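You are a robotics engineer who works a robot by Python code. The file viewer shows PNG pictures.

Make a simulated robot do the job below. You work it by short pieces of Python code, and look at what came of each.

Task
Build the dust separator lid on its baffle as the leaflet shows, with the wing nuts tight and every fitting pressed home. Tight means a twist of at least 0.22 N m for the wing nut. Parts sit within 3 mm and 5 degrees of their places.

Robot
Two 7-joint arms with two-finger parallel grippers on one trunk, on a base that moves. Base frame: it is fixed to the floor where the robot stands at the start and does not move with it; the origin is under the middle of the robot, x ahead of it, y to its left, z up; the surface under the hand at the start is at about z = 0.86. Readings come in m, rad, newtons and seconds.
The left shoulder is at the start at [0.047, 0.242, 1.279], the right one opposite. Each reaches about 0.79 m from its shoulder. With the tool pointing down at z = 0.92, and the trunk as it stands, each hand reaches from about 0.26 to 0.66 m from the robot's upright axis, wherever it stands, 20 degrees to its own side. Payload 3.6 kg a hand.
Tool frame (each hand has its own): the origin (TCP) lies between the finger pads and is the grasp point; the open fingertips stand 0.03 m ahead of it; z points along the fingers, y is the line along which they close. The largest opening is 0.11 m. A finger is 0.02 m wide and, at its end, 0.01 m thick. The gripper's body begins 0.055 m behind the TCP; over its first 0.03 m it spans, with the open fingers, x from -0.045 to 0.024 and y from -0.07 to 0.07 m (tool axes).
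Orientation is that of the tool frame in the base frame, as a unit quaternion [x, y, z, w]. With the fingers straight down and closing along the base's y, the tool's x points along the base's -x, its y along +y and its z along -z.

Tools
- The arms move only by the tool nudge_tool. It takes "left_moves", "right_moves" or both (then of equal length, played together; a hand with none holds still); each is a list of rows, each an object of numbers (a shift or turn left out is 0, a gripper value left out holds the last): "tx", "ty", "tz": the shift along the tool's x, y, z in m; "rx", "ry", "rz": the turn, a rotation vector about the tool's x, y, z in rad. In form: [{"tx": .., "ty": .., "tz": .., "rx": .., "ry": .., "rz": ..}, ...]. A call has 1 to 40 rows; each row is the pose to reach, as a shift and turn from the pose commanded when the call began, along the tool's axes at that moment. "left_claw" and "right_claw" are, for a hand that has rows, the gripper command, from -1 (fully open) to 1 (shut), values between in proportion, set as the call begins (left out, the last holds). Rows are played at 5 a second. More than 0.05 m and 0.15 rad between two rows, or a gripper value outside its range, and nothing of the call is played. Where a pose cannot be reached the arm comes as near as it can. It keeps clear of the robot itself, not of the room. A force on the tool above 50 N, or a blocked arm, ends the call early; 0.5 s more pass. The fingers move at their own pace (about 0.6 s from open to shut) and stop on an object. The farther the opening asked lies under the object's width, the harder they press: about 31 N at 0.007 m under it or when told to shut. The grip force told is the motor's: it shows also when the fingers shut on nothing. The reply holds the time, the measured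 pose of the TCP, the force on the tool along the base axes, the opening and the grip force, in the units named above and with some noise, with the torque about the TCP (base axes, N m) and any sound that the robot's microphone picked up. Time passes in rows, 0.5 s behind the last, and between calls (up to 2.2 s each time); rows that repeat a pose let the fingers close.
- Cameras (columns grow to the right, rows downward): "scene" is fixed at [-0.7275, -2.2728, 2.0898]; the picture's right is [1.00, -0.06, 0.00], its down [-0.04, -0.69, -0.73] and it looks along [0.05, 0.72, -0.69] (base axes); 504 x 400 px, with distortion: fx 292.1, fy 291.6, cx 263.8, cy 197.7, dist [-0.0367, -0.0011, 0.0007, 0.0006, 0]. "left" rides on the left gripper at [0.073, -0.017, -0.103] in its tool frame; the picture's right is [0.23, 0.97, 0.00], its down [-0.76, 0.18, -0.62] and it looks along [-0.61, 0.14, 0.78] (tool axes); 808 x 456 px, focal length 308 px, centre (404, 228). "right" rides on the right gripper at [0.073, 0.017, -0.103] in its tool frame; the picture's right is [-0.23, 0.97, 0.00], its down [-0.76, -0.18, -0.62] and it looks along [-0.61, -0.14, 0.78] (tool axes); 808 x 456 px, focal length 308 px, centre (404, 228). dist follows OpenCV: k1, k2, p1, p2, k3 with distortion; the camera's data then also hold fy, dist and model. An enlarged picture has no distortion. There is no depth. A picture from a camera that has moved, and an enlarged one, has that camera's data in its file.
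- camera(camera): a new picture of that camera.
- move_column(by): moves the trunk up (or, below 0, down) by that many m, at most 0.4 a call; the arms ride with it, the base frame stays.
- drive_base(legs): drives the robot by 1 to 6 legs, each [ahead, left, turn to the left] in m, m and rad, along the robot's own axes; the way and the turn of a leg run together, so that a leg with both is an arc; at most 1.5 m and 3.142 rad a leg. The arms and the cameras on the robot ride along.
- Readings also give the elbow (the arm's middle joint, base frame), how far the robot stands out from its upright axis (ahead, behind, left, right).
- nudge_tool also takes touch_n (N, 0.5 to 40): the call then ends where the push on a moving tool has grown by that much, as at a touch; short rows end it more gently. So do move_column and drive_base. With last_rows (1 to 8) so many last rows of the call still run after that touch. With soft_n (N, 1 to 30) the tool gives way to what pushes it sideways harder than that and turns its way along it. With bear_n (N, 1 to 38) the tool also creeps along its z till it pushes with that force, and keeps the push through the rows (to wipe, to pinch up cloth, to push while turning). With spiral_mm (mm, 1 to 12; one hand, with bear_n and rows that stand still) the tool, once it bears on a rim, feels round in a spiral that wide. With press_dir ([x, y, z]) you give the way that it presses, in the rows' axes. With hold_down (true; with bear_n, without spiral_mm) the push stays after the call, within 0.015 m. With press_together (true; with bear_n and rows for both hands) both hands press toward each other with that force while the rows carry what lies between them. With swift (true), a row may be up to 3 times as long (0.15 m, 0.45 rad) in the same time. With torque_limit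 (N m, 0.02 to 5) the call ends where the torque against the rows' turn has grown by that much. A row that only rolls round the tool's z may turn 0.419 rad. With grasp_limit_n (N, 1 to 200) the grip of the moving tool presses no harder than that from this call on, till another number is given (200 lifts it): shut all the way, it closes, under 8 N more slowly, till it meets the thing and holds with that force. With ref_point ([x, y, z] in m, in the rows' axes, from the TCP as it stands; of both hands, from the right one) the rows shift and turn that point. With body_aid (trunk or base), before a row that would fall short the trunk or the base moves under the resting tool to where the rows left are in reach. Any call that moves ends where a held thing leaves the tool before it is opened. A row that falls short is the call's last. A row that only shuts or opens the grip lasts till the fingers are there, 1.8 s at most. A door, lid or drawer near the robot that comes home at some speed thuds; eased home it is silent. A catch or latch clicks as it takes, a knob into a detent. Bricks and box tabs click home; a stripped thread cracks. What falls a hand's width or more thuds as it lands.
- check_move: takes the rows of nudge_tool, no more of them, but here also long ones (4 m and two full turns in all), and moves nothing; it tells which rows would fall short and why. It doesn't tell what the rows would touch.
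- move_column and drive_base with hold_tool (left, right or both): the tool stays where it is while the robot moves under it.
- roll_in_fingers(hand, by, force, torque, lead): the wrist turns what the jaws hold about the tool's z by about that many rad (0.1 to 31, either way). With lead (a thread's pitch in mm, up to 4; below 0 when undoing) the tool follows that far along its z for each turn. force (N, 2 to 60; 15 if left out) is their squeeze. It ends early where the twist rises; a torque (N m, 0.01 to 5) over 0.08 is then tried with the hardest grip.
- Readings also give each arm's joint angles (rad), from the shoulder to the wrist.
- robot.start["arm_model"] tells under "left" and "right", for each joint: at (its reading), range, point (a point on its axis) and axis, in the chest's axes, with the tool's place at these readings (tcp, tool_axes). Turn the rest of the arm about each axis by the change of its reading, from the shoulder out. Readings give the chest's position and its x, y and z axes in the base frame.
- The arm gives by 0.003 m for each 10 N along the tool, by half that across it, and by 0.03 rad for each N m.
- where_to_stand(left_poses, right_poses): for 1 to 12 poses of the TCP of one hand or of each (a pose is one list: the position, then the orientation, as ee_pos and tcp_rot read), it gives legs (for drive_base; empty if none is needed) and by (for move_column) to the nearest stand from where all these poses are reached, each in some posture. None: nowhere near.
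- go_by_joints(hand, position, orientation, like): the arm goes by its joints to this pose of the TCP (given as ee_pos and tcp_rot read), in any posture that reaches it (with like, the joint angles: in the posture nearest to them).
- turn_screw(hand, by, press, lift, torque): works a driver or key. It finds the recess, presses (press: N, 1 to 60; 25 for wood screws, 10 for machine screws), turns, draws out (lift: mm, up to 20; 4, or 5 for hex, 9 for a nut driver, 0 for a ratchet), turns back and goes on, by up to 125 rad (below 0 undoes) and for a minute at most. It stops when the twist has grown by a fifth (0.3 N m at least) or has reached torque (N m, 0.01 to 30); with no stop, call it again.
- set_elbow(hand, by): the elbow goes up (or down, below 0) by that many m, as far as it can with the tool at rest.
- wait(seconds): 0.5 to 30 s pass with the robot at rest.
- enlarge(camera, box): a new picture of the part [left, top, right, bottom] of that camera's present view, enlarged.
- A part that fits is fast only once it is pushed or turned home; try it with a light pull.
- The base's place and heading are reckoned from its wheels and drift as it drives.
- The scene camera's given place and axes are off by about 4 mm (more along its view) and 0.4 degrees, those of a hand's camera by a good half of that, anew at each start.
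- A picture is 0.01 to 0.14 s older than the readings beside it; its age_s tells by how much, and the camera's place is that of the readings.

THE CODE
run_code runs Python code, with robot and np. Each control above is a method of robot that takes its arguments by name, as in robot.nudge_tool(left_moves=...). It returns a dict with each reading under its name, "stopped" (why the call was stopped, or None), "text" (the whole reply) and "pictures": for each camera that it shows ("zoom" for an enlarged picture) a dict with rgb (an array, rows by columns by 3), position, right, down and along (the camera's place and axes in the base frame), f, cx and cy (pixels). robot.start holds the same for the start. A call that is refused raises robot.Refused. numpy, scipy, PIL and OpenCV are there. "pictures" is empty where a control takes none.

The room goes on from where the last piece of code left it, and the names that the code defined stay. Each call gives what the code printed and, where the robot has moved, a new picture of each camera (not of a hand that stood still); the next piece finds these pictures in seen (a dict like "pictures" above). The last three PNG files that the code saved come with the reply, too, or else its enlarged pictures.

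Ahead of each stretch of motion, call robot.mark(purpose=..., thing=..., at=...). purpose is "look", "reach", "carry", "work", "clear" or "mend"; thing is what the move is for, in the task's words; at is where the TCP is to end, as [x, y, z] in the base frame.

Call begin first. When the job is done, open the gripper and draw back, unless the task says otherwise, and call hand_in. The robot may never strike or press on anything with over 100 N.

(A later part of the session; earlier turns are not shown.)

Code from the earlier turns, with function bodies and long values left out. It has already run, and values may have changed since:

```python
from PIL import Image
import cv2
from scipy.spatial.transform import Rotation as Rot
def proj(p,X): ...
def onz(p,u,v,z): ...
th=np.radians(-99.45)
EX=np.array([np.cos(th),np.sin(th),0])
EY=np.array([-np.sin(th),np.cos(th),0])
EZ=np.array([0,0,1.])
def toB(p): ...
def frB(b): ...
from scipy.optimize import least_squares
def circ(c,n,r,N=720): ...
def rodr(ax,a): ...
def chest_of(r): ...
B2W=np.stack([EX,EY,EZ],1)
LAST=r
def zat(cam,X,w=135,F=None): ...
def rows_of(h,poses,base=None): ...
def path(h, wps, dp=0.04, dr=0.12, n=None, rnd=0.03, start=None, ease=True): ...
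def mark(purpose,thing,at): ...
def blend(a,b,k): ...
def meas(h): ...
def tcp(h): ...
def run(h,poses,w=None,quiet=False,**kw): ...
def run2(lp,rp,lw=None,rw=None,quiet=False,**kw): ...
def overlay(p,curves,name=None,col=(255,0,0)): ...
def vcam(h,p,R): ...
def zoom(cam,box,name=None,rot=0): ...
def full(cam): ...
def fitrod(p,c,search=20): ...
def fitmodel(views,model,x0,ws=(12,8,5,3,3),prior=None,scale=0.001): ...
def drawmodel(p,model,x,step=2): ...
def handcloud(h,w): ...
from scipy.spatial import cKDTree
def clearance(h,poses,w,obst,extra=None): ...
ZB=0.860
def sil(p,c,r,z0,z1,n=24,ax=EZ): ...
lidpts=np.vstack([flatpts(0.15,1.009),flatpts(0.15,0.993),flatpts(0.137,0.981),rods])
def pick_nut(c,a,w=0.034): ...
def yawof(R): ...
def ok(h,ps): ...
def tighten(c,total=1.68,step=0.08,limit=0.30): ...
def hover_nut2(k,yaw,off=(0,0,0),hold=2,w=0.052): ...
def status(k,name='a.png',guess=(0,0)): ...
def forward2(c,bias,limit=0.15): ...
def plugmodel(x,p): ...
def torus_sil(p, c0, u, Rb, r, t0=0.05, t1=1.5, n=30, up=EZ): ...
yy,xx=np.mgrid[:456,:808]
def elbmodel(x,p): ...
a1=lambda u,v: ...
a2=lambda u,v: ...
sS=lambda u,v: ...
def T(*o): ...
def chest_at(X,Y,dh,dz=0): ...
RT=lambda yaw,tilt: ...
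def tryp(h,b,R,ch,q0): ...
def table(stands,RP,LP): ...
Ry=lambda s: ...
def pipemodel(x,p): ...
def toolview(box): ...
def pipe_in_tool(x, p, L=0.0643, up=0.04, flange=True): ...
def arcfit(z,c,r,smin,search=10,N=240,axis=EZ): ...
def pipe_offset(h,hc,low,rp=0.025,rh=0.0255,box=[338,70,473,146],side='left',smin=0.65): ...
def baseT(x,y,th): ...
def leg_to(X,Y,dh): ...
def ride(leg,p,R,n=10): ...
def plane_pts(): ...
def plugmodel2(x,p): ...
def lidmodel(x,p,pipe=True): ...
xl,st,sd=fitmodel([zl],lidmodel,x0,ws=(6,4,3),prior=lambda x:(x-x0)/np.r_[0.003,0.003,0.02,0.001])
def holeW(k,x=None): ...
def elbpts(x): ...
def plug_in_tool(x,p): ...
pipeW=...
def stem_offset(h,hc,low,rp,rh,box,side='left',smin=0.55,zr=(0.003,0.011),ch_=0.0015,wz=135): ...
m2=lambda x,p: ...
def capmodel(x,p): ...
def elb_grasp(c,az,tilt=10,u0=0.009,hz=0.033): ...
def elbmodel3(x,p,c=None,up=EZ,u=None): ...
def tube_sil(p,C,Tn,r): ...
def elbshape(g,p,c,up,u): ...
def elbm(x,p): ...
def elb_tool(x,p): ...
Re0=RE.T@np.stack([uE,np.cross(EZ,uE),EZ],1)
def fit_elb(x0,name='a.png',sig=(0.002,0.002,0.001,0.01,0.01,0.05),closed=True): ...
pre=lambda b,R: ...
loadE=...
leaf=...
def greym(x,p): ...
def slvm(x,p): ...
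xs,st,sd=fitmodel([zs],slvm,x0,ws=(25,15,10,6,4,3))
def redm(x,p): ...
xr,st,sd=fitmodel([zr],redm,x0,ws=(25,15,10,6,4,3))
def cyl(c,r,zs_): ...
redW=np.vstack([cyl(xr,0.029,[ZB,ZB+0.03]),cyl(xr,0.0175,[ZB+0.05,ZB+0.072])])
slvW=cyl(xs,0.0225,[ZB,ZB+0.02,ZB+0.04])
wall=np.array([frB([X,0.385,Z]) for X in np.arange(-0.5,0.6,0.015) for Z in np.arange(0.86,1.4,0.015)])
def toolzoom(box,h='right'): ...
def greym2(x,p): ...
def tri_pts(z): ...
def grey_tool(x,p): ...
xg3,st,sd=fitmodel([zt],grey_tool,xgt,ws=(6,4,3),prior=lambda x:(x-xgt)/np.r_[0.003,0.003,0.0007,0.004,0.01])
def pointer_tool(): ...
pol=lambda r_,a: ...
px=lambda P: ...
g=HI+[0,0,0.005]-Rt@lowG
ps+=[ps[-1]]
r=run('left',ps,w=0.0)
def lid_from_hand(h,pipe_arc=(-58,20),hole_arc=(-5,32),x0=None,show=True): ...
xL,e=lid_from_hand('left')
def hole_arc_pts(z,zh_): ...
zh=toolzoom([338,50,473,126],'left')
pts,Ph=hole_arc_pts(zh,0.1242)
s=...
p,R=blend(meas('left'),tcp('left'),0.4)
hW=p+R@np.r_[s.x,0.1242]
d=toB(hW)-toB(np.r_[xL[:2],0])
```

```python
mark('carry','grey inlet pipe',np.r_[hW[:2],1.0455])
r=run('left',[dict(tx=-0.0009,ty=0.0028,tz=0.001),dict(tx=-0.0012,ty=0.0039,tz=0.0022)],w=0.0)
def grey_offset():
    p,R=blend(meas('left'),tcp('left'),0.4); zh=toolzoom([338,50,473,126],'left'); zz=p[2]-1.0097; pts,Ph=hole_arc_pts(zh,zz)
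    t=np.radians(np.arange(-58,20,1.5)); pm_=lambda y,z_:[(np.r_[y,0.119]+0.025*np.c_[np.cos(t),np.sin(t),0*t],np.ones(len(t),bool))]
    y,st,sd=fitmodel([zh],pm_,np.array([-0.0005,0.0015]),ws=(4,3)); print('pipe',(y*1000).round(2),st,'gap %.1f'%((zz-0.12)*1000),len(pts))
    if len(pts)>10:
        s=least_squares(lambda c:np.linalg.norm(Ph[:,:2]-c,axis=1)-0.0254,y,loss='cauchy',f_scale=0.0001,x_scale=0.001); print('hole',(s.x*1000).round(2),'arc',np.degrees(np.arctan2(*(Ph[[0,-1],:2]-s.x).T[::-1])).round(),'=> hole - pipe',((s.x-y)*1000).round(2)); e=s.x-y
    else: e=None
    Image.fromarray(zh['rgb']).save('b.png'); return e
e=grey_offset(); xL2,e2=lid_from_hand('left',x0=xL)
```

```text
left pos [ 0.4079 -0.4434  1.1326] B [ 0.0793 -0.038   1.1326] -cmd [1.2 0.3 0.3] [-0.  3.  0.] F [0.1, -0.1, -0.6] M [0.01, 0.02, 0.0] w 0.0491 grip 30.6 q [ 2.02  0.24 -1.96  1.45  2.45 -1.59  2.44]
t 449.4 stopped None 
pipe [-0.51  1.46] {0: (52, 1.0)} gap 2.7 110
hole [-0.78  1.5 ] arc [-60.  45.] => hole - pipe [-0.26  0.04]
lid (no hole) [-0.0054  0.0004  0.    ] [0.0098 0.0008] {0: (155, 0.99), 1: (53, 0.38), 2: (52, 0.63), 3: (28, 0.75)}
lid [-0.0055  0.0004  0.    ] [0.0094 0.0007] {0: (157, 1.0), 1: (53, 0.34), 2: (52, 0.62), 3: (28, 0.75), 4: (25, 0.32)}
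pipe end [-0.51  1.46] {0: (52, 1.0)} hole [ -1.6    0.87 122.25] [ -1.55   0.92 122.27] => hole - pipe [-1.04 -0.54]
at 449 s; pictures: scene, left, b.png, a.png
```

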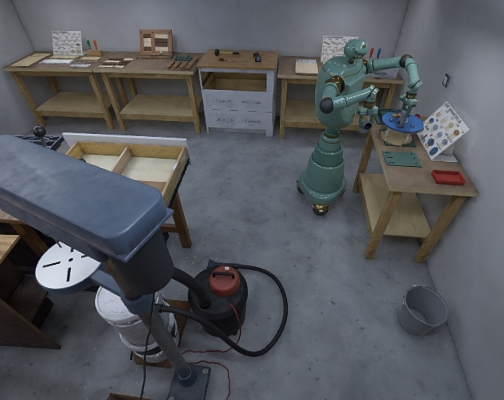

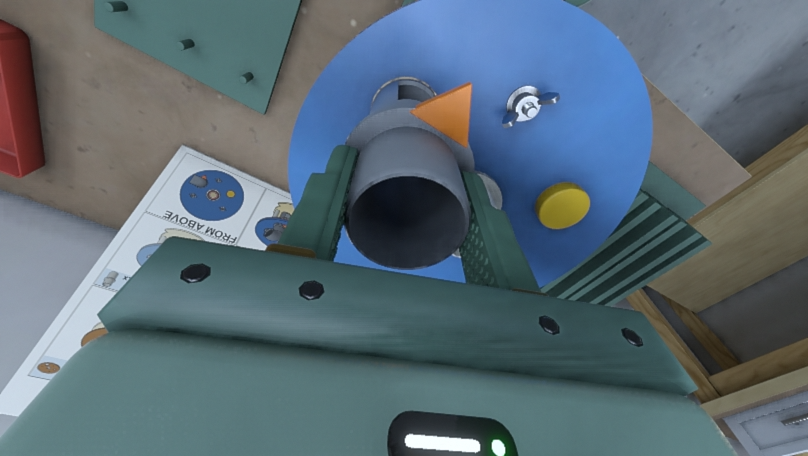

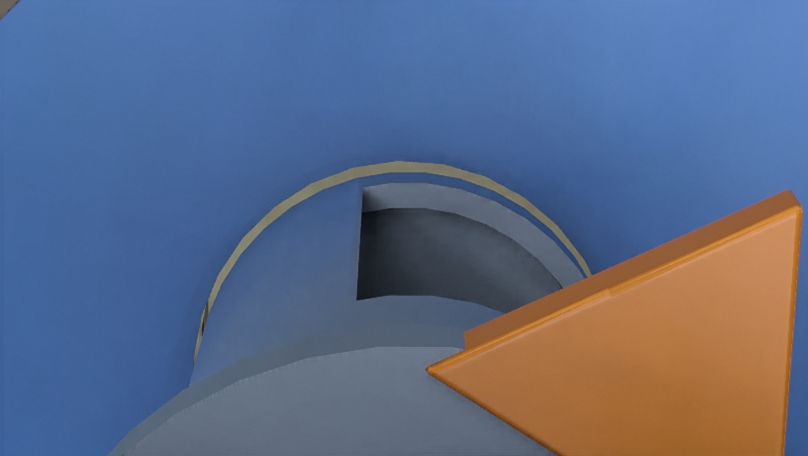

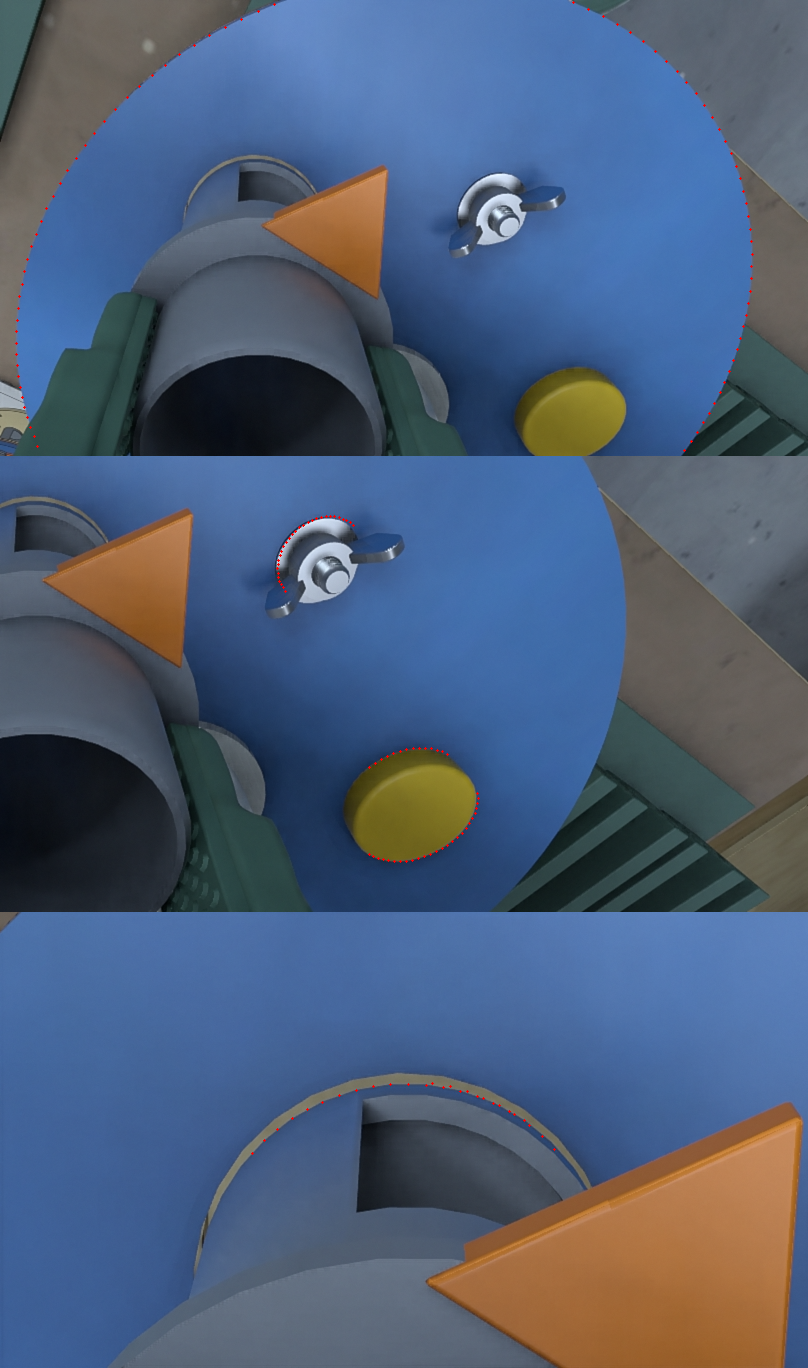

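```python
z0=meas('left')[0][2]; mark('work','grey inlet pipe',np.r_[tcp('left')[0][:2],1.0455])
rows=[dict(tx=-0.0003,ty=0.0,tz=t) for t in (0.0008,0.0025,0.006,0.012,0.025,0.04,0.055,0.07,0.08,0.085,0.088,0.0905,0.093)]
r=run('left',rows,w=0.0,touch_n=12); print('down',(z0-meas('left')[0][2])*1000)
```

```text
left pos [ 0.4076 -0.4433  1.0454] B [ 0.0793 -0.0382  1.0454] -cmd [0. 0. 0.] [0. 0. 0.] F [-0.2, 3.0, 1.9] M [-0.02, 0.04, -0.02] w 0.0491 grip 30.7 q [ 1.86  0.23 -2.01  1.45  2.25 -1.44  2.42]
t 454.5 stopped stopped in row 13 (left hand): the force on the tool changed by as much as was asked; the commanded pose now lies on the row's line, as far along as the tool got ['heard: snap', "stopped in row 13 (left hand): the force on the tool changed by as much as was asked; the commanded pose now lies on the row's line, as far along as the tool got"]
down 87.11026705480718
at 455 s; pictures: scene, left
```

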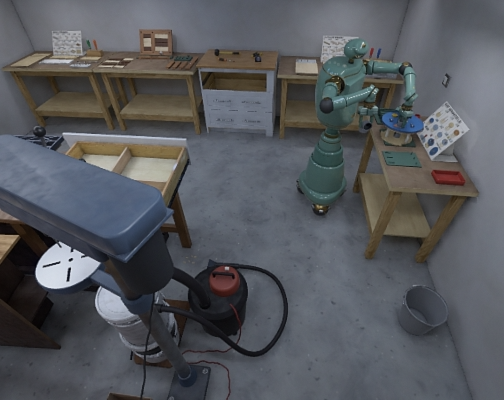

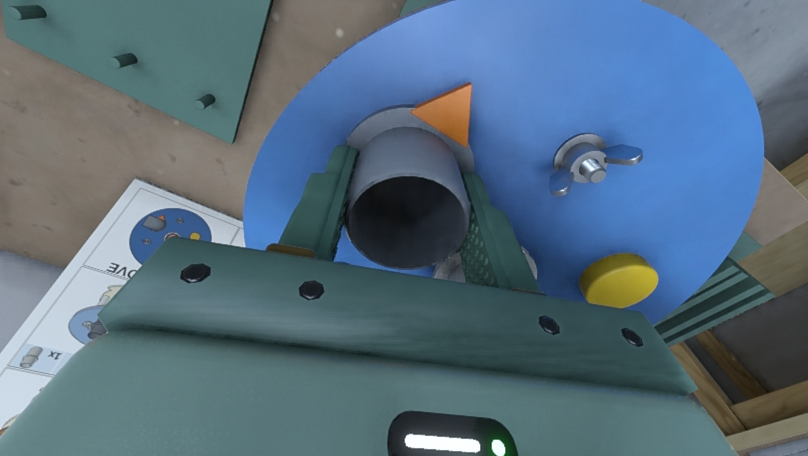

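```python
pa,zpt=pointer_tool(); zT=meas('left')[0][2]
zt=toolzoom([520,110,680,200],'left'); gA=onz(zt,(597-520)*808/160,(175-110)*808/160,zT-1.030); f=fitrod(zt,gA,15); A_=onz(zt,*f['uv'],zT-1.030); print('rod A',A_*1000,f['inl'])
d=A_[:2]-xg3[:2]; azA=np.degrees(np.arctan2(d[1],d[0])); v=np.array(pol(0.092,-80))-pol(0.092,-25); print('dist',np.linalg.norm(d),np.linalg.norm(v),'pointer az in lid frame',(np.degrees(np.arctan2(v[1],v[0]))+azA-pa[1])%360)
p,R=blend(meas('left'),tcp('left'),0.4); GTOP=p+R@(xg3[:3]-[0,0,0.04]); print('grey top',toB(GTOP),'rod A',toB(p+R@A_))
Image.fromarray(overlay(zt,[circ(A_,EZ,0.003,20)])).save('a.png')
```

```text
pointer in tool: tip, axis, base normal [16.2 18.4 18.3] [[22.4, 22.5], [49.6, 14.4], [32.6, -8.4]]
rod A [27.2307 80.2975 15.4419] 1.0
dist 0.08389965754017041 0.08496174483524624 pointer az in lid frame 269.80725905736614
grey top [ 0.078  -0.0381  1.0544] rod A [ 0.0116 -0.0894  1.0301]
at 455 s; pictures: a.png
```

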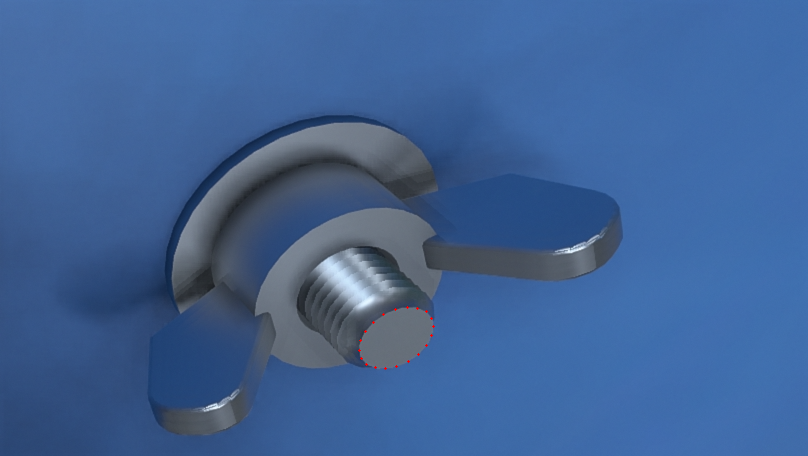

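```python
ch=chest_of(LAST); cR=np.r_[xr[:2],ZB]
def red_grasp(yaw,tilt,c=None,hz=0.0445):
    Rg=RT(yaw,tilt); c=cR if c is None else c; t=np.radians(tilt)
    P0=c+[0,0,0.058]; s=(0.058-hz-0.01*np.sin(t))/np.cos(t)   # pad centre line crosses the axis at mid neck; lowest corner at hz
    return P0-(0.03-s)*Rg[:,2],Rg
for tilt in (10,15,20,25):
    for yaw in (-10,):
        g_,R_=red_grasp(yaw,tilt); q,e,m,Pj=tryp('left',toB(g_),R_,ch,np.array([1.3,0.9,-1.5,0.9,1.9,-1.3,0.7])); print(tilt,yaw,toB(g_).round(3),'err %.3f'%e,q.round(2))
        clearance('left',[(g_,R_)],0.055,dict(wall=wall,leaf=leaf,slv=slvW))
for tilt in (0,10,15):
    q,e,m,Pj=tryp('left',(xs_:=toB(np.r_[xs[:2],0.905])),RT(0,tilt),ch,np.array([1.3,0.9,-1.5,0.9,1.9,-1.3,0.7])); print('sleeve',tilt,'err %.3f'%e,q.round(2))
for yaw in (-90,-60,-30,0):
    q,e,m,Pj=tryp('left',(-0.005,0,1.13),RT(yaw,20),ch,np.array([1.9,0.4,-1.8,1.5,2.3,-1.6,1.5])); print('place',yaw,'err %.3f'%e,q.round(2))
```

```text
10 -10 [-0.26   0.326  0.936] err 0.035 [ 1.39  0.53 -2.08  0.15  2.54 -1.23  0.3 ]
wall: fingers 0.038@0 body 0.014@0
leaf: fingers 0.089@0 body 0.054@0
slv: fingers 0.071@0 body 0.095@0
15 -10 [-0.261  0.324  0.936] err 0.040 [ 1.35  0.44 -1.41  0.03  1.91 -1.2   0.21]
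wall: fingers 0.038@0 body 0.021@0
leaf: fingers 0.088@0 body 0.054@0
slv: fingers 0.071@0 body 0.090@0
20 -10 [-0.261  0.322  0.936] err 0.000 [ 1.32  0.63 -1.44  0.36  1.8  -1.11  0.42]
wall: fingers 0.038@0 body 0.029@0
leaf: fingers 0.086@0 body 0.054@0
slv: fingers 0.070@0 body 0.084@0
25 -10 [-0.261  0.321  0.936] err 0.000 [ 1.29  0.77 -1.49  0.66  1.66 -0.99  0.6 ]
wall: fingers 0.037@0 body 0.036@0
leaf: fingers 0.086@0 body 0.054@0
slv: fingers 0.068@0 body 0.079@0
sleeve 0 err 0.000 [ 1.26  0.85 -1.51  0.6   2.04 -1.45  0.71]
sleeve 10 err 0.000 [ 1.24  1.01 -1.55  0.95  1.82 -1.21  0.87]
sleeve 15 err 0.000 [ 1.23  1.07 -1.57  1.07  1.7  -1.1   0.94]
place -90 err 0.000 [ 1.72  0.78 -1.56  1.86  2.05 -1.51  0.52]
place -60 err 0.000 [ 1.86  0.74 -1.73  1.95  1.9  -1.46  1.17]
place -30 err 0.000 [ 2.02  0.62 -1.92  1.95  1.89 -1.5   1.81]
place 0 err 0.000 [ 2.13  0.46 -2.07  1.86  2.03 -1.56  2.35]
at 455 s; pictures: none, as the robot has not moved
```

```python
Ce=np.array([0.01655,0.00025,0.0610]); Re1=Re0@Rot.from_rotvec(np.radians([0,0.15,0.3])).as_matrix()
azT=np.radians(0.3); uT=np.cos(azT)*EX+np.sin(azT)*EY; REt=np.stack([uT,np.cross(EZ,uT),EZ],1)@Re1.T
GT=frB([0.0787,-0.0381,1.0544]); gr=GT+[0,0,0.013]-REt@Ce; print(toB(gr),yawof(REt))
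gR,RR=red_grasp(-10,27); hovR=gR-0.075*RR[:,2]
p,R=tcp('left'); pl=[(p,R)]*2+path('left',[(p+[0,0,0.065],R),(frB([-0.06,0.06,1.14]),RT(8,10)),(frB([-0.235,0.21,1.11]),RT(-6,23)),(hovR,RR)],dp=0.04,rnd=0.025)
p,R=tcp('right'); pr=path('right',[(np.r_[(gr+0.03*(p-gr)/np.linalg.norm(p-gr))[:2],1.155],REt),(gr,REt)],dp=0.036,rnd=0.02); pr=[(p,R)]*(len(pl)-len(pr)-1)+pr+[pr[-1]]; print(len(pl),len(pr))
greyT=np.vstack([cyl(GT,0.025,[1.02,1.035,1.0544]),cyl(GT,0.033,[1.0144])]); pipeW=pipeW-0.0055*EX
clearance('left',pl[5:],0.066,dict(grey=greyT,pipe=pipeW,leaf=leaf,wall=wall,red=redW,slv=slvW)); clearance('right',pr[:-3],0.056,dict(grey=greyT,pipe=pipeW,lid=lidpts),extra=loadE)
HL=np.vstack(handcloud('left',0.066)); HR=np.vstack(list(handcloud('right',0.056))+[loadE]); print('hands',np.round([cKDTree(a[0]+HL@a[1].T).query(b[0]+HR@b[1].T)[0].min() for a,b in zip(pl,pr)],2))
print(robot.check_move(left_moves=rows_of('left',pl),right_moves=rows_of('right',pr))['text'])
```

```text
[ 0.0842 -0.0384  1.1304] -90.00006996108672
19 19
grey: fingers 0.045@0 body 0.122@0
pipe: fingers 0.038@0 body 0.122@0
leaf: fingers 0.059@10 body 0.048@12
wall: fingers 0.069@13 body 0.072@13
red: fingers 0.051@13 body 0.130@13
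slv: fingers 0.082@13 body 0.141@13
grey: fingers 0.068@15 body 0.149@15 load 0.036@15
pipe: fingers 0.107@15 body 0.157@15 load 0.077@15
lid: fingers 0.113@15 body 0.178@15 load 0.082@15
hands [0.22 0.22 0.22 0.22 0.24 0.25 0.24 0.23 0.23 0.23 0.23 0.23 0.24 0.24
 0.24 0.23 0.23 0.24 0.25]
every row is in reach
at 455 s; pictures: scene
```

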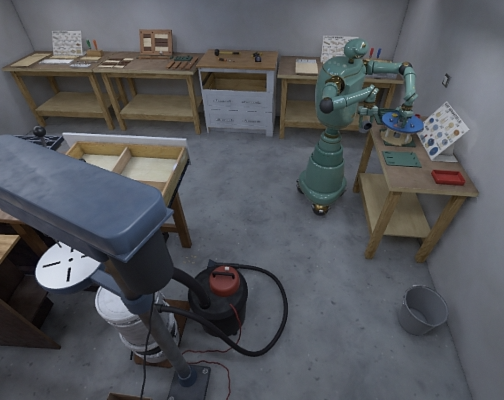

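```python
mark('carry','grey elbow',gr)
r=run2(pl,pr,lw=0.066,rw=0.0); assert not r['stopped'] and 0.053<r['right_width']<0.058
zh=toolzoom([315,25,495,127]); Image.fromarray(zh['rgb']).save('a.png')
```

```text
left pos [ 0.7875 -0.1591  1.0039] B [-0.2667  0.2863  1.0039] -cmd [-0.2 -0.5  1.1] [-1. -3. -1.] F [0.5, -0.4, 0.2] M [0.02, -0.01, 0.0] w 0.0661 grip 0.1 q [ 1.66  1.02 -1.96  1.19  1.66 -0.97  0.94]
right pos [ 0.406  -0.4476  1.1305] B [ 0.0839 -0.0391  1.1305] -cmd [-0.5  0.4  0.1] [-2. -3.  3.] F [0.3, 0.3, -1.1] M [0.01, 0.0, 0.01] w 0.0552 grip 31.1 q [ 1.92 -0.1  -1.84  1.15  2.38 -1.85  2.8 ]
t 459.1 stopped None
at 459 s; pictures: scene, right, left, a.png
```

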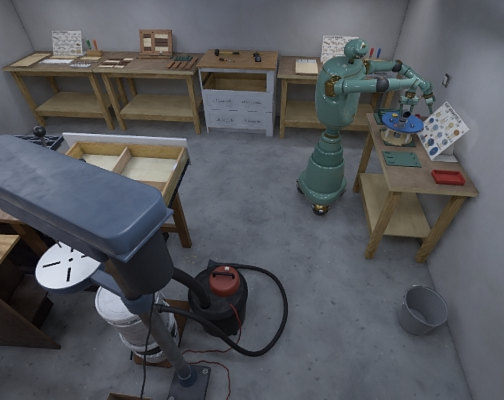

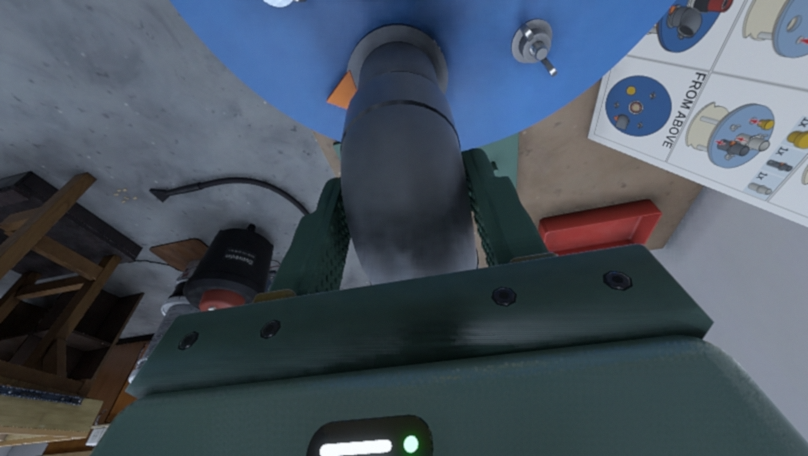

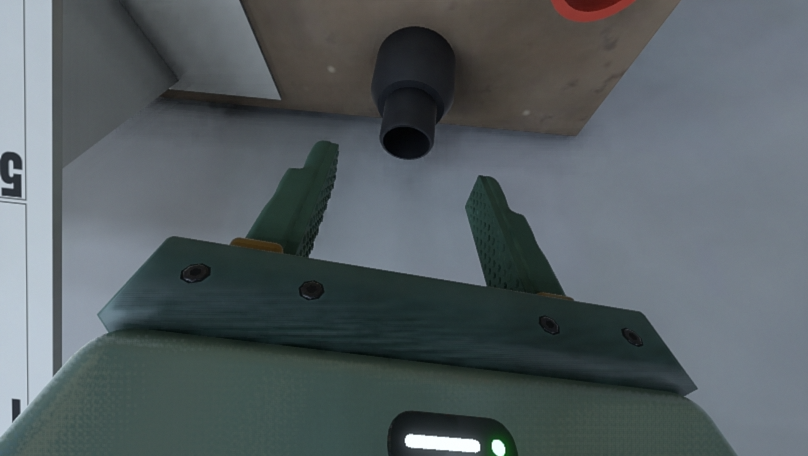

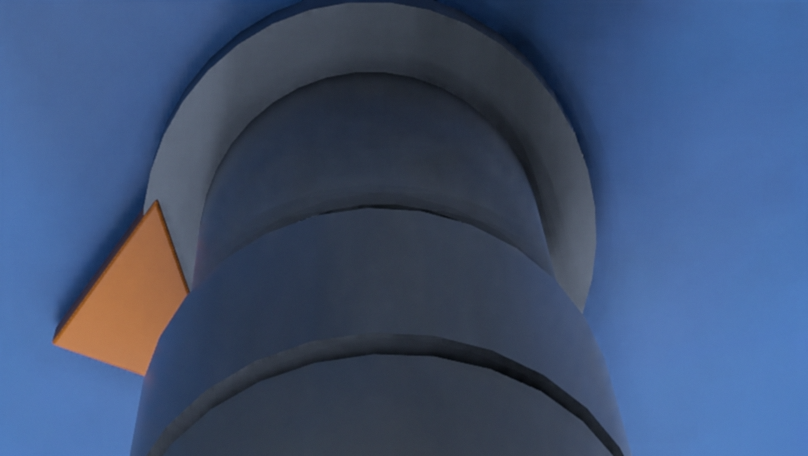

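```python
def pipe_under(h,z,top,tube=0.040,hide=None):
    p,R=blend(meas(h),tcp(h),0.4); n=R.T@EZ; t0=R.T@(top-p); e1=np.array([1.,0,0])-n*n[0]; e1/=np.linalg.norm(e1); e2=np.cross(n,e1)
    def model(x,zz):
        c=t0+x[0]*e1+x[1]*e2+x[2]*n-tube*n; d=zz['position']-c; d-=(d@n)*n; d/=np.linalg.norm(d)
        def a(cc,r,lo): C=circ(cc,n,r,180); return (C,(C-cc)@d/r>lo)
        return [a(c,0.033,0.3),a(c,0.025,0.35)]+sil(zz,c,0.025,0.003,0.014,ax=n)
    x,st,sd=fitmodel([z],model,np.zeros(3),ws=(12,8,5,3),prior=lambda x:x/np.r_[0.01,0.01,0.0004]); t=t0+x[0]*e1+x[1]*e2+x[2]*n
    print('pipe top in tool',(t*1000).round(2),'shift',(x*1000).round(2),st); return t,n,model(x,z)
def socket_in(z,c0,up,rs,hs=(0.003,0.026),lo=0.45):
    e1=np.array([1.,0,0])-up*up[0]; e1/=np.linalg.norm(e1); e2=np.cross(up,e1)
    def model(x,zz):
        c=c0+x[0]*e1+x[1]*e2; d=zz['position']-c; d-=(d@up)*up; d/=np.linalg.norm(d); C=circ(c+0.0003*up,up,rs,180)
        return [(C,(C-c)@d/rs>lo)]+sil(zz,c,rs,*hs,ax=up)
    x,st,sd=fitmodel([z],model,np.zeros(2),ws=(6,4,3)); c=c0+x[0]*e1+x[1]*e2; print('socket in tool',(c*1000).round(2),st); return c,model(x,z)
def elbow_offset():
    z=toolzoom([295,15,515,139]); t,n,m1=pipe_under('right',z,GT); c,m2=socket_in(z,Ce,Re1[:,2],0.0288); p,R=blend(meas('right'),tcp('right'),0.4)
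    e=B2W.T@R@(t-c); print('pipe top - socket (bench mm)',(e*1000).round(2),'elbow axis tilt mrad',(B2W.T@R@Re1[:,2]*1000).round(0)[:2])
    Image.fromarray(overlay(z,[C[v][::3] for C,v in m1+m2])).save('a.png'); return e,t
e,t=elbow_offset()
p,R=blend(meas('right'),tcp('right'),0.4); F=full('right'); zc=zoom('right',[470,10,605,86]); f=fitrod(zc,onz(zc,(542-470)*6,(54-10)*6,1.030),15); C_=onz(zc,*f['uv'],1.030); print('rod C',toB(C_),f['inl'])
zpp=zoom('right',[295,15,515,139]); tW=onz(zpp,*proj(toolzoom([295,15,515,139]),t-0.04*(R.T@EZ)),1.0144); d=toB(C_)-toB(tW); v=np.array(pol(0.092,30))-pol(0.092,-25); thL=np.degrees(np.arctan2(d[1],d[0])-np.arctan2(v[1],v[0])); u=B2W.T@R@Re1[:,0]
print('lid theta',thL,np.hypot(*d[:2]),np.linalg.norm(v),'mouth az',np.degrees(np.arctan2(u[1],u[0])))
xe3=fit_elb(np.r_[Ce,0,0,0],name='b.png',sig=(0.001,0.001,0.0005,0.005,0.005,0.05))
```

```text
pipe top in tool [19.09  0.79 73.73] shift [ 0.43 -0.27  0.11] {0: (73, 1.0), 1: (66, 0.85), 2: (24, 1.0), 3: (24, 1.0)}
socket in tool [16.48  0.28 61.01] {0: (58, 0.86), 1: (21, 1.0), 2: (20, 0.05)}
pipe top - socket (bench mm) [ -0.31   0.54 -12.98] elbow axis tilt mrad [-1. -3.]
rod C [0.0753 0.0479 1.03  ] 0.9444444444444444
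lid theta -0.5399243368653288 0.08578222509502675 0.08496174483524624 mouth az 0.4286090509835629
elbow in tool mm [16.51  0.16 61.8 ] rot deg [-0.09  0.17  2.66] {0: (38, 0.95), 1: (33, 0.64), 2: (24, 0.96), 3: (20, 0.8), 4: (26, 0.54), 5: (4, 0.75)}
at 459 s; pictures: a.png, b.png
```

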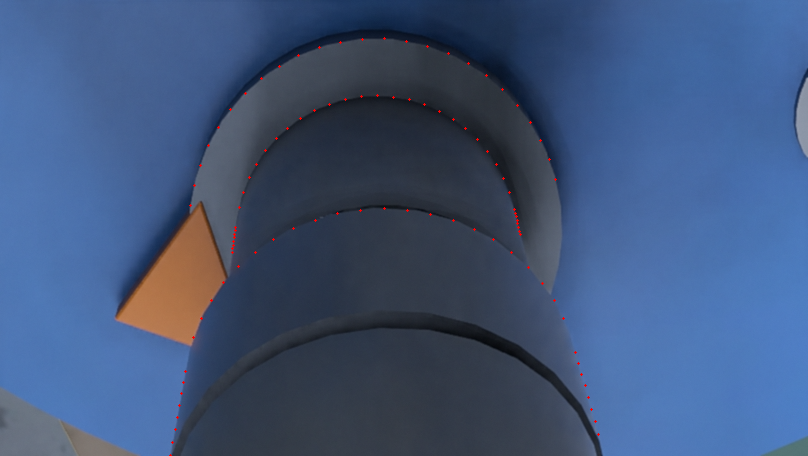

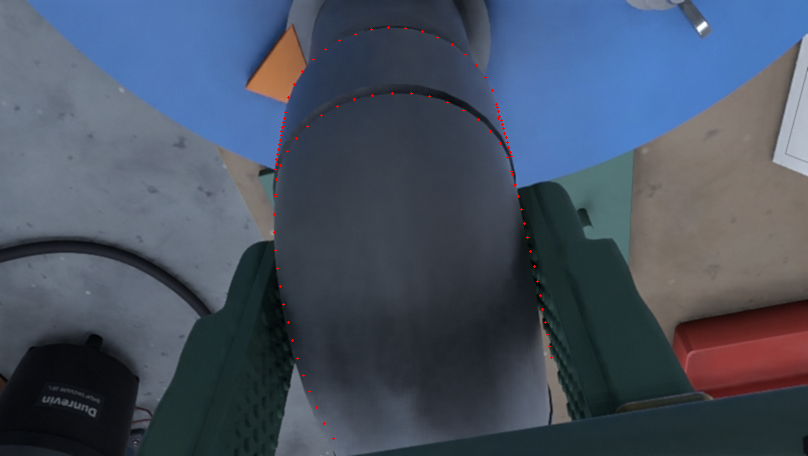

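```python
p,R=tcp('right'); z0=meas('right')[0][2]; d=B2W@np.array([-0.0002,0.0004,0]); R=rodr(EZ,np.radians(-0.4))@R; p=p+tcp('right')[1]@Ce-R@Ce
mark('work','grey elbow',p-[0,0,0.043])
ps=[(p+d-[0,0,t],R) for t in (0.003,0.008,0.012,0.015,0.02,0.028,0.036,0.041,0.044,0.047,0.05,0.053,0.056)]; ok('right',ps)
r=run('right',ps,w=0.0,touch_n=14); print('down',(z0-meas('right')[0][2])*1000)
zh=toolzoom([295,15,515,139]); Image.fromarray(zh['rgb']).save('a.png')
z=zat('scene',GT,40); Image.fromarray(cv2.resize(z['rgb'],None,fx=1.5,fy=1.5,interpolation=cv2.INTER_CUBIC)).save('b.png')
```

```text
right pos [ 0.407  -0.4477  1.0897] B [ 0.0838 -0.0381  1.0897] -cmd [0. 0. 0.] [0. 0. 0.] F [1.0, 0.4, 2.3] M [0.07, 0.02, 0.0] w 0.0552 grip 31.4 q [ 1.84 -0.11 -1.87  1.15  2.29 -1.78  2.79]
t 462.1 stopped stopped in row 11 (right hand): the force on the tool changed by as much as was asked; the commanded pose now lies on the row's line, as far along as the tool got ['heard: snap, pop', "stopped in row 11 (right hand): the force on the tool changed by as much as was asked; the commanded pose now lies on the row's line, as far along as the tool got"]
down 40.763279499987924
at 462 s; pictures: scene, right, a.png, b.png
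```

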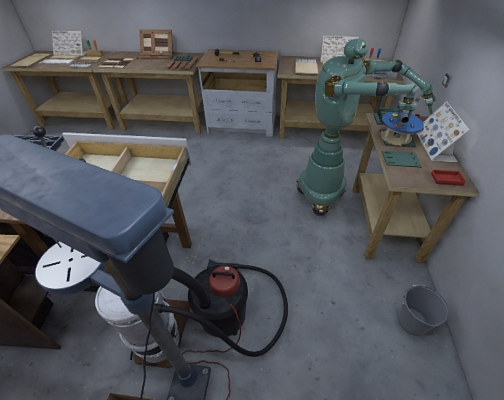

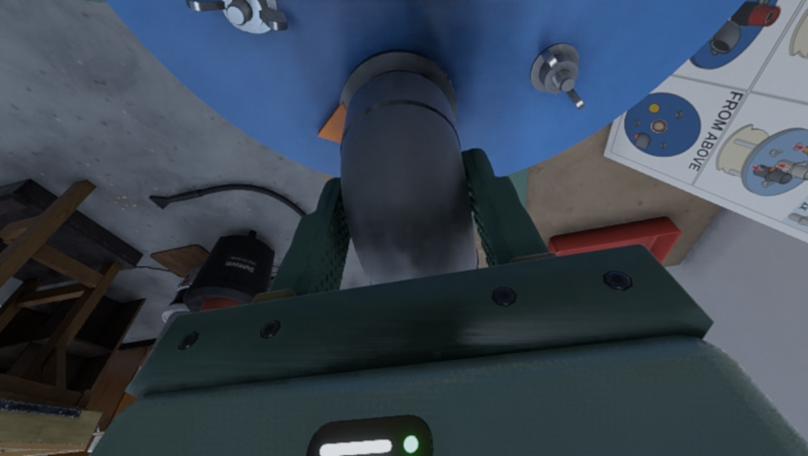

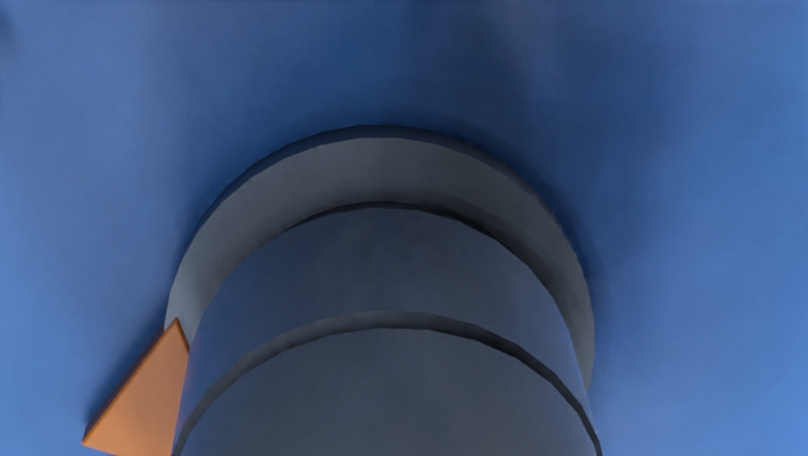

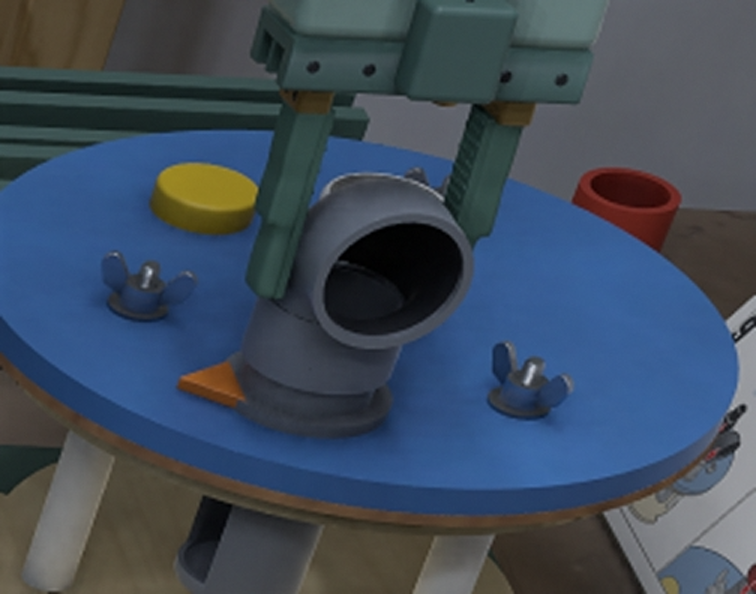

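```python
z0=meas('right')[0][2]; p,R=tcp('right'); zA=toolzoom([295,15,515,139]); Fs0=zat('scene',GT,40)
r=run('right',[(p+[0,0,t],R) for t in (0.0012,0.0025,0.0025,0.0025)],w=0.0); print('up',(meas('right')[0][2]-z0)*1000,r.get('right_mean force'))
zB=toolzoom([295,15,515,139]); Image.fromarray(np.vstack([zA['rgb'],zB['rgb']])).save('a.png')
```

```text
right pos [ 0.4064 -0.4476  1.0908] B [ 0.0837 -0.0387  1.0908] -cmd [-0.6  0.2 -1.5] [-4.  0. -1.] F [-0.7, 0.5, -2.0] M [-0.02, -0.03, -0.02] w 0.0552 grip 31.0 q [ 1.85 -0.11 -1.87  1.16  2.29 -1.78  2.8 ]
t 463.5 stopped None 
up 1.0322136153515515 [-0.15, -0.71, -1.29]
at 464 s; pictures: scene, a.png
```

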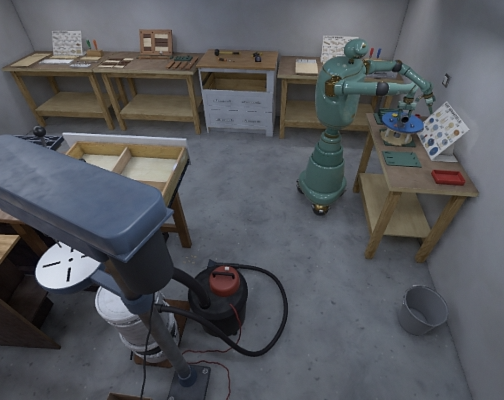

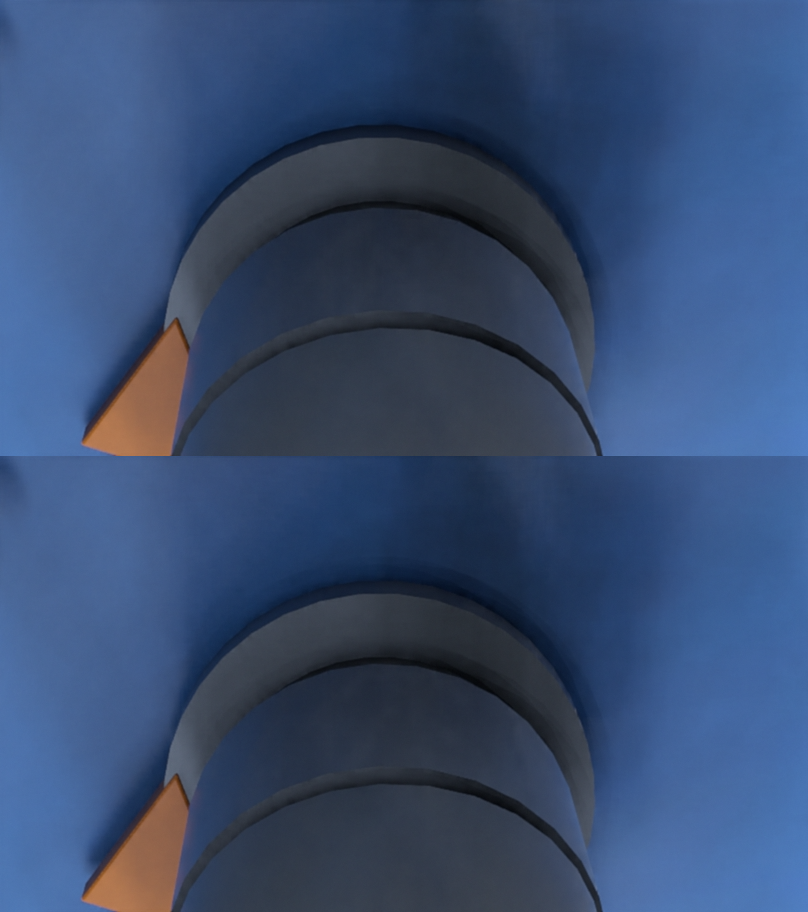

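```python
p,R=tcp('right'); pm=meas('right')[0]; z0=pm[2]; mark('mend','grey inlet pipe',pm-[0,0,0.0015])
ps=[(p-[0,0,t],R) for t in (0.001,0.002,0.003,0.0038,0.0046,0.0054,0.006)]
r=run('right',ps,w=0.0,touch_n=9); print('down',(z0-meas('right')[0][2])*1000)
```

```text
right pos [ 0.4057 -0.4477  1.0898] B [ 0.084  -0.0394  1.0898] -cmd [0. 0. 0.] [0. 0. 0.] F [0.7, 0.0, -1.5] M [-0.01, -0.04, -0.03] w 0.0552 grip 31.1 q [ 1.84 -0.11 -1.87  1.16  2.29 -1.78  2.8 ]
t 465.7 stopped stopped in row 7 (right hand): the force on the tool changed by as much as was asked; the commanded pose now lies on the row's line, as far along as the tool got ["stopped in row 7 (right hand): the force on the tool changed by as much as was asked; the commanded pose now lies on the row's line, as far along as the tool got"]
down 0.9312880108538479
at 466 s; pictures: scene
```

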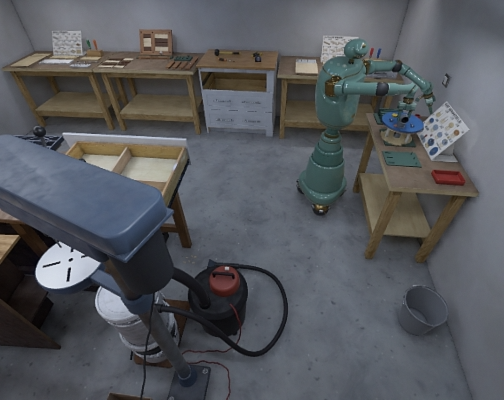

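```python
p,R=tcp('right'); z0=meas('right')[0][2]
ps=[(p-[0,0,t],R) for t in (0.002,0.004,0.0055,0.007,0.008,0.008)]
r=run('right',ps,w=0.0,touch_n=22); print('down',(z0-meas('right')[0][2])*1000,r.get('right_mean force'))
zB=toolzoom([295,15,515,139]); Image.fromarray(zB['rgb']).save('a.png')
```

```text
right pos [ 0.4059 -0.4482  1.0897] B [ 0.0844 -0.0391  1.0897] -cmd [ 0.2 -0.5  7.9] [3. 3. 1.] F [1.5, -2.9, 17.8] M [0.18, 0.21, -0.01] w 0.0552 grip 30.8 q [ 1.84 -0.11 -1.87  1.15  2.29 -1.78  2.79]
t 467.0 stopped None 
down 0.11929412807432094 None
at 467 s; pictures: scene, a.png
```

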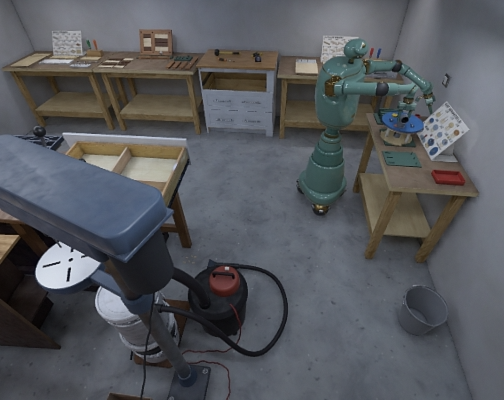

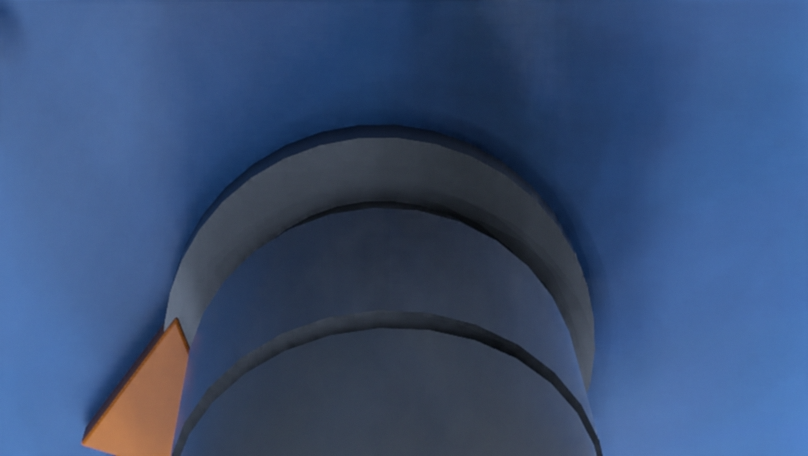

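```python
p,R=tcp('right'); seat=p+[0,0,0.0079]; z0=meas('right')[0][2]; zc0=zoom('right',[490,30,625,106]); Fs0=zat('scene',GT,40)
r=run('right',[(seat+[0,0,t],R) for t in (-0.003,0.001)],w=0.0)
p,R=tcp('right'); r=run('right',[(seat+[0,0,t],R) for t in (0.002,0.003,0.0045,0.006,0.008,0.010,0.010,0.010)],w=0.0,touch_n=5); print('up',(meas('right')[0][2]-z0)*1000,r.get('right_mean force'))
zB=toolzoom([295,15,515,139]); Image.fromarray(zB['rgb']).save('a.png'); z=zat('scene',GT,40); Image.fromarray(np.hstack([Fs0['rgb'],z['rgb']])).save('b.png')
```

```text
right pos [ 0.4054 -0.4479  1.0899] B [ 0.0842 -0.0397  1.0899] -cmd [-0.2 -0.2 -0.7] [-0.  2.  0.] F [0.6, -1.4, -1.1] M [-0.1, -0.09, 0.01] w 0.0552 grip 31.0 q [ 1.85 -0.11 -1.87  1.16  2.29 -1.78  2.8 ]
t 467.6 stopped None 
right pos [ 0.4057 -0.4473  1.0994] B [ 0.0836 -0.0394  1.0994] -cmd [ 0.   0.3 -0.3] [ 1.  1. -0.] F [0.2, -0.6, -0.5] M [-0.02, 0.0, -0.04] w 0.0552 grip 30.9 q [ 1.86 -0.11 -1.86  1.16  2.31 -1.79  2.8 ]
t 469.4 stopped None 
up 9.633491280817807 [0.42, -0.32, -1.21]
at 469 s; pictures: scene, right, a.png, b.png
```

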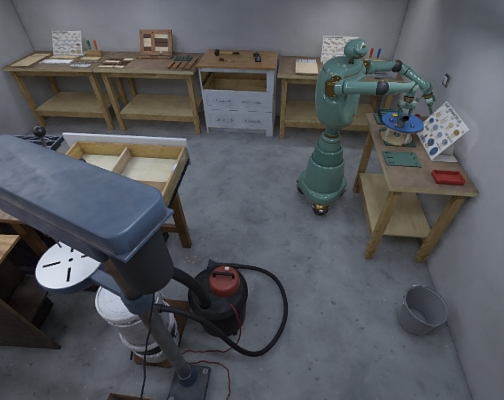

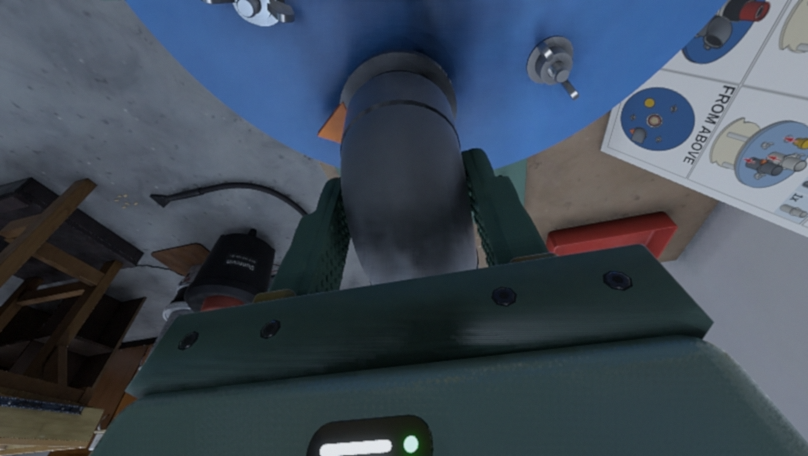

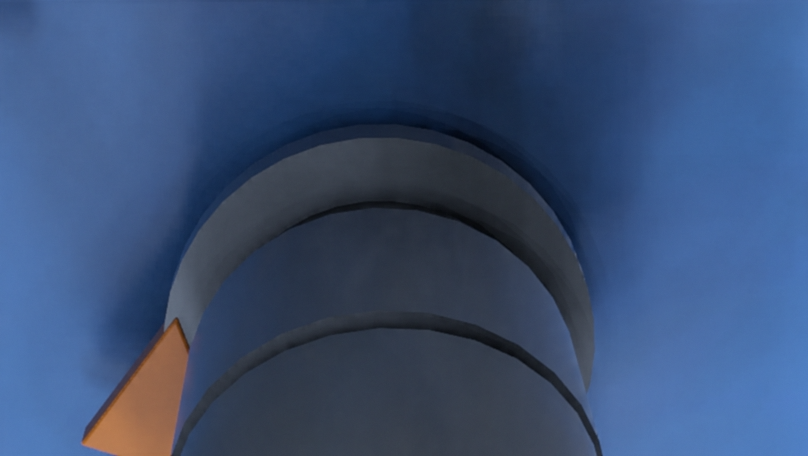

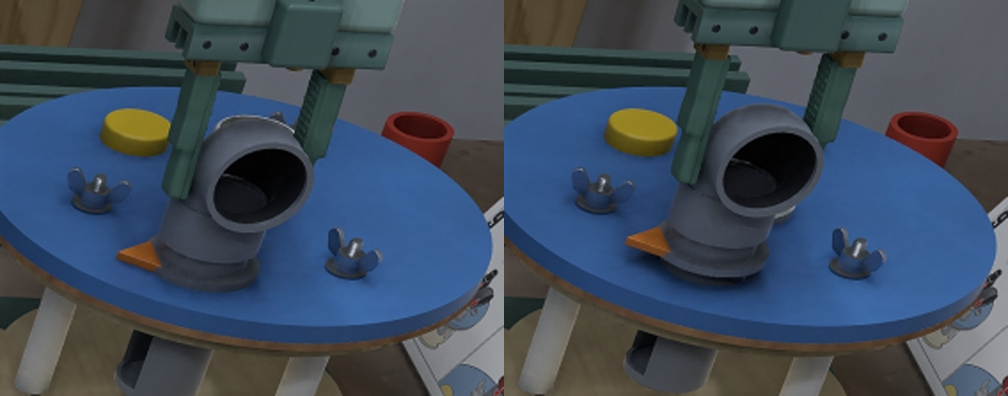

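```python
p,R=tcp('right'); z0=meas('right')[0][2]; mark('mend','grey inlet pipe',p-[0,0,0.01])
ps=[(p-[0,0,t],R) for t in (0.003,0.006,0.008,0.0095,0.011,0.0125,0.014,0.014)]
r=run('right',ps,w=0.0,touch_n=16); print('down',(z0-meas('right')[0][2])*1000,r.get('right_mean force'))
```

```text
right pos [ 0.4052 -0.4476  1.0893] B [ 0.084  -0.0399  1.0893] -cmd [-0.5  0.   3.6] [ 3.  1. -0.] F [1.5, -0.4, 8.9] M [0.1, 0.08, -0.06] w 0.0552 grip 31.4 q [ 1.84 -0.11 -1.87  1.15  2.29 -1.78  2.8 ]
t 471.2 stopped None 
down 10.062303731274813 None
at 471 s; pictures: scene, right
```

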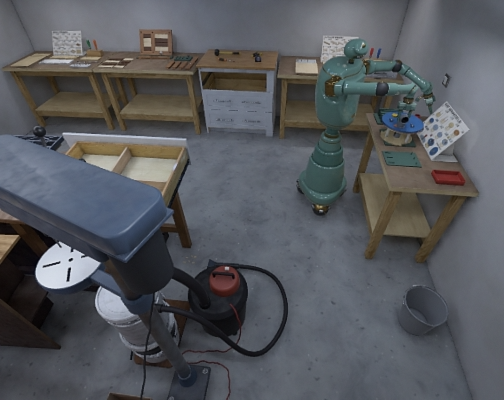

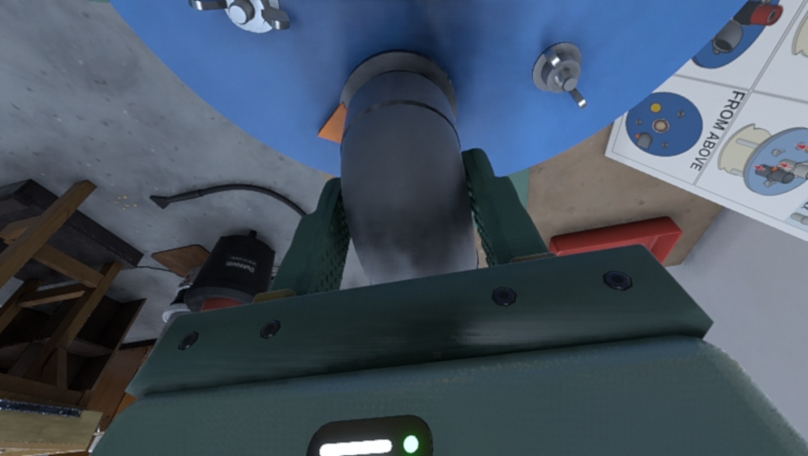

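```python
p,R=tcp('right'); z0=meas('right')[0][2]
ps=[(p-[0,0,t],R) for t in (0.002,0.004,0.006,0.007,0.007)]
r=run('right',ps,w=0.0); print('down',(z0-meas('right')[0][2])*1000,r.get('right_mean force'))
```

```text
right pos [ 0.4052 -0.4477  1.0893] B [ 0.084  -0.0399  1.0893] -cmd [-0.5 -0.1 10.6] [ 3.  1. -0.] F [1.5, -3.5, 25.2] M [0.16, 0.24, -0.01] w 0.0552 grip 31.5 q [ 1.84 -0.12 -1.87  1.14  2.29 -1.78  2.79]
t 472.3 stopped None 
down 0.034016944385095726 None
at 472 s; pictures: scene
```

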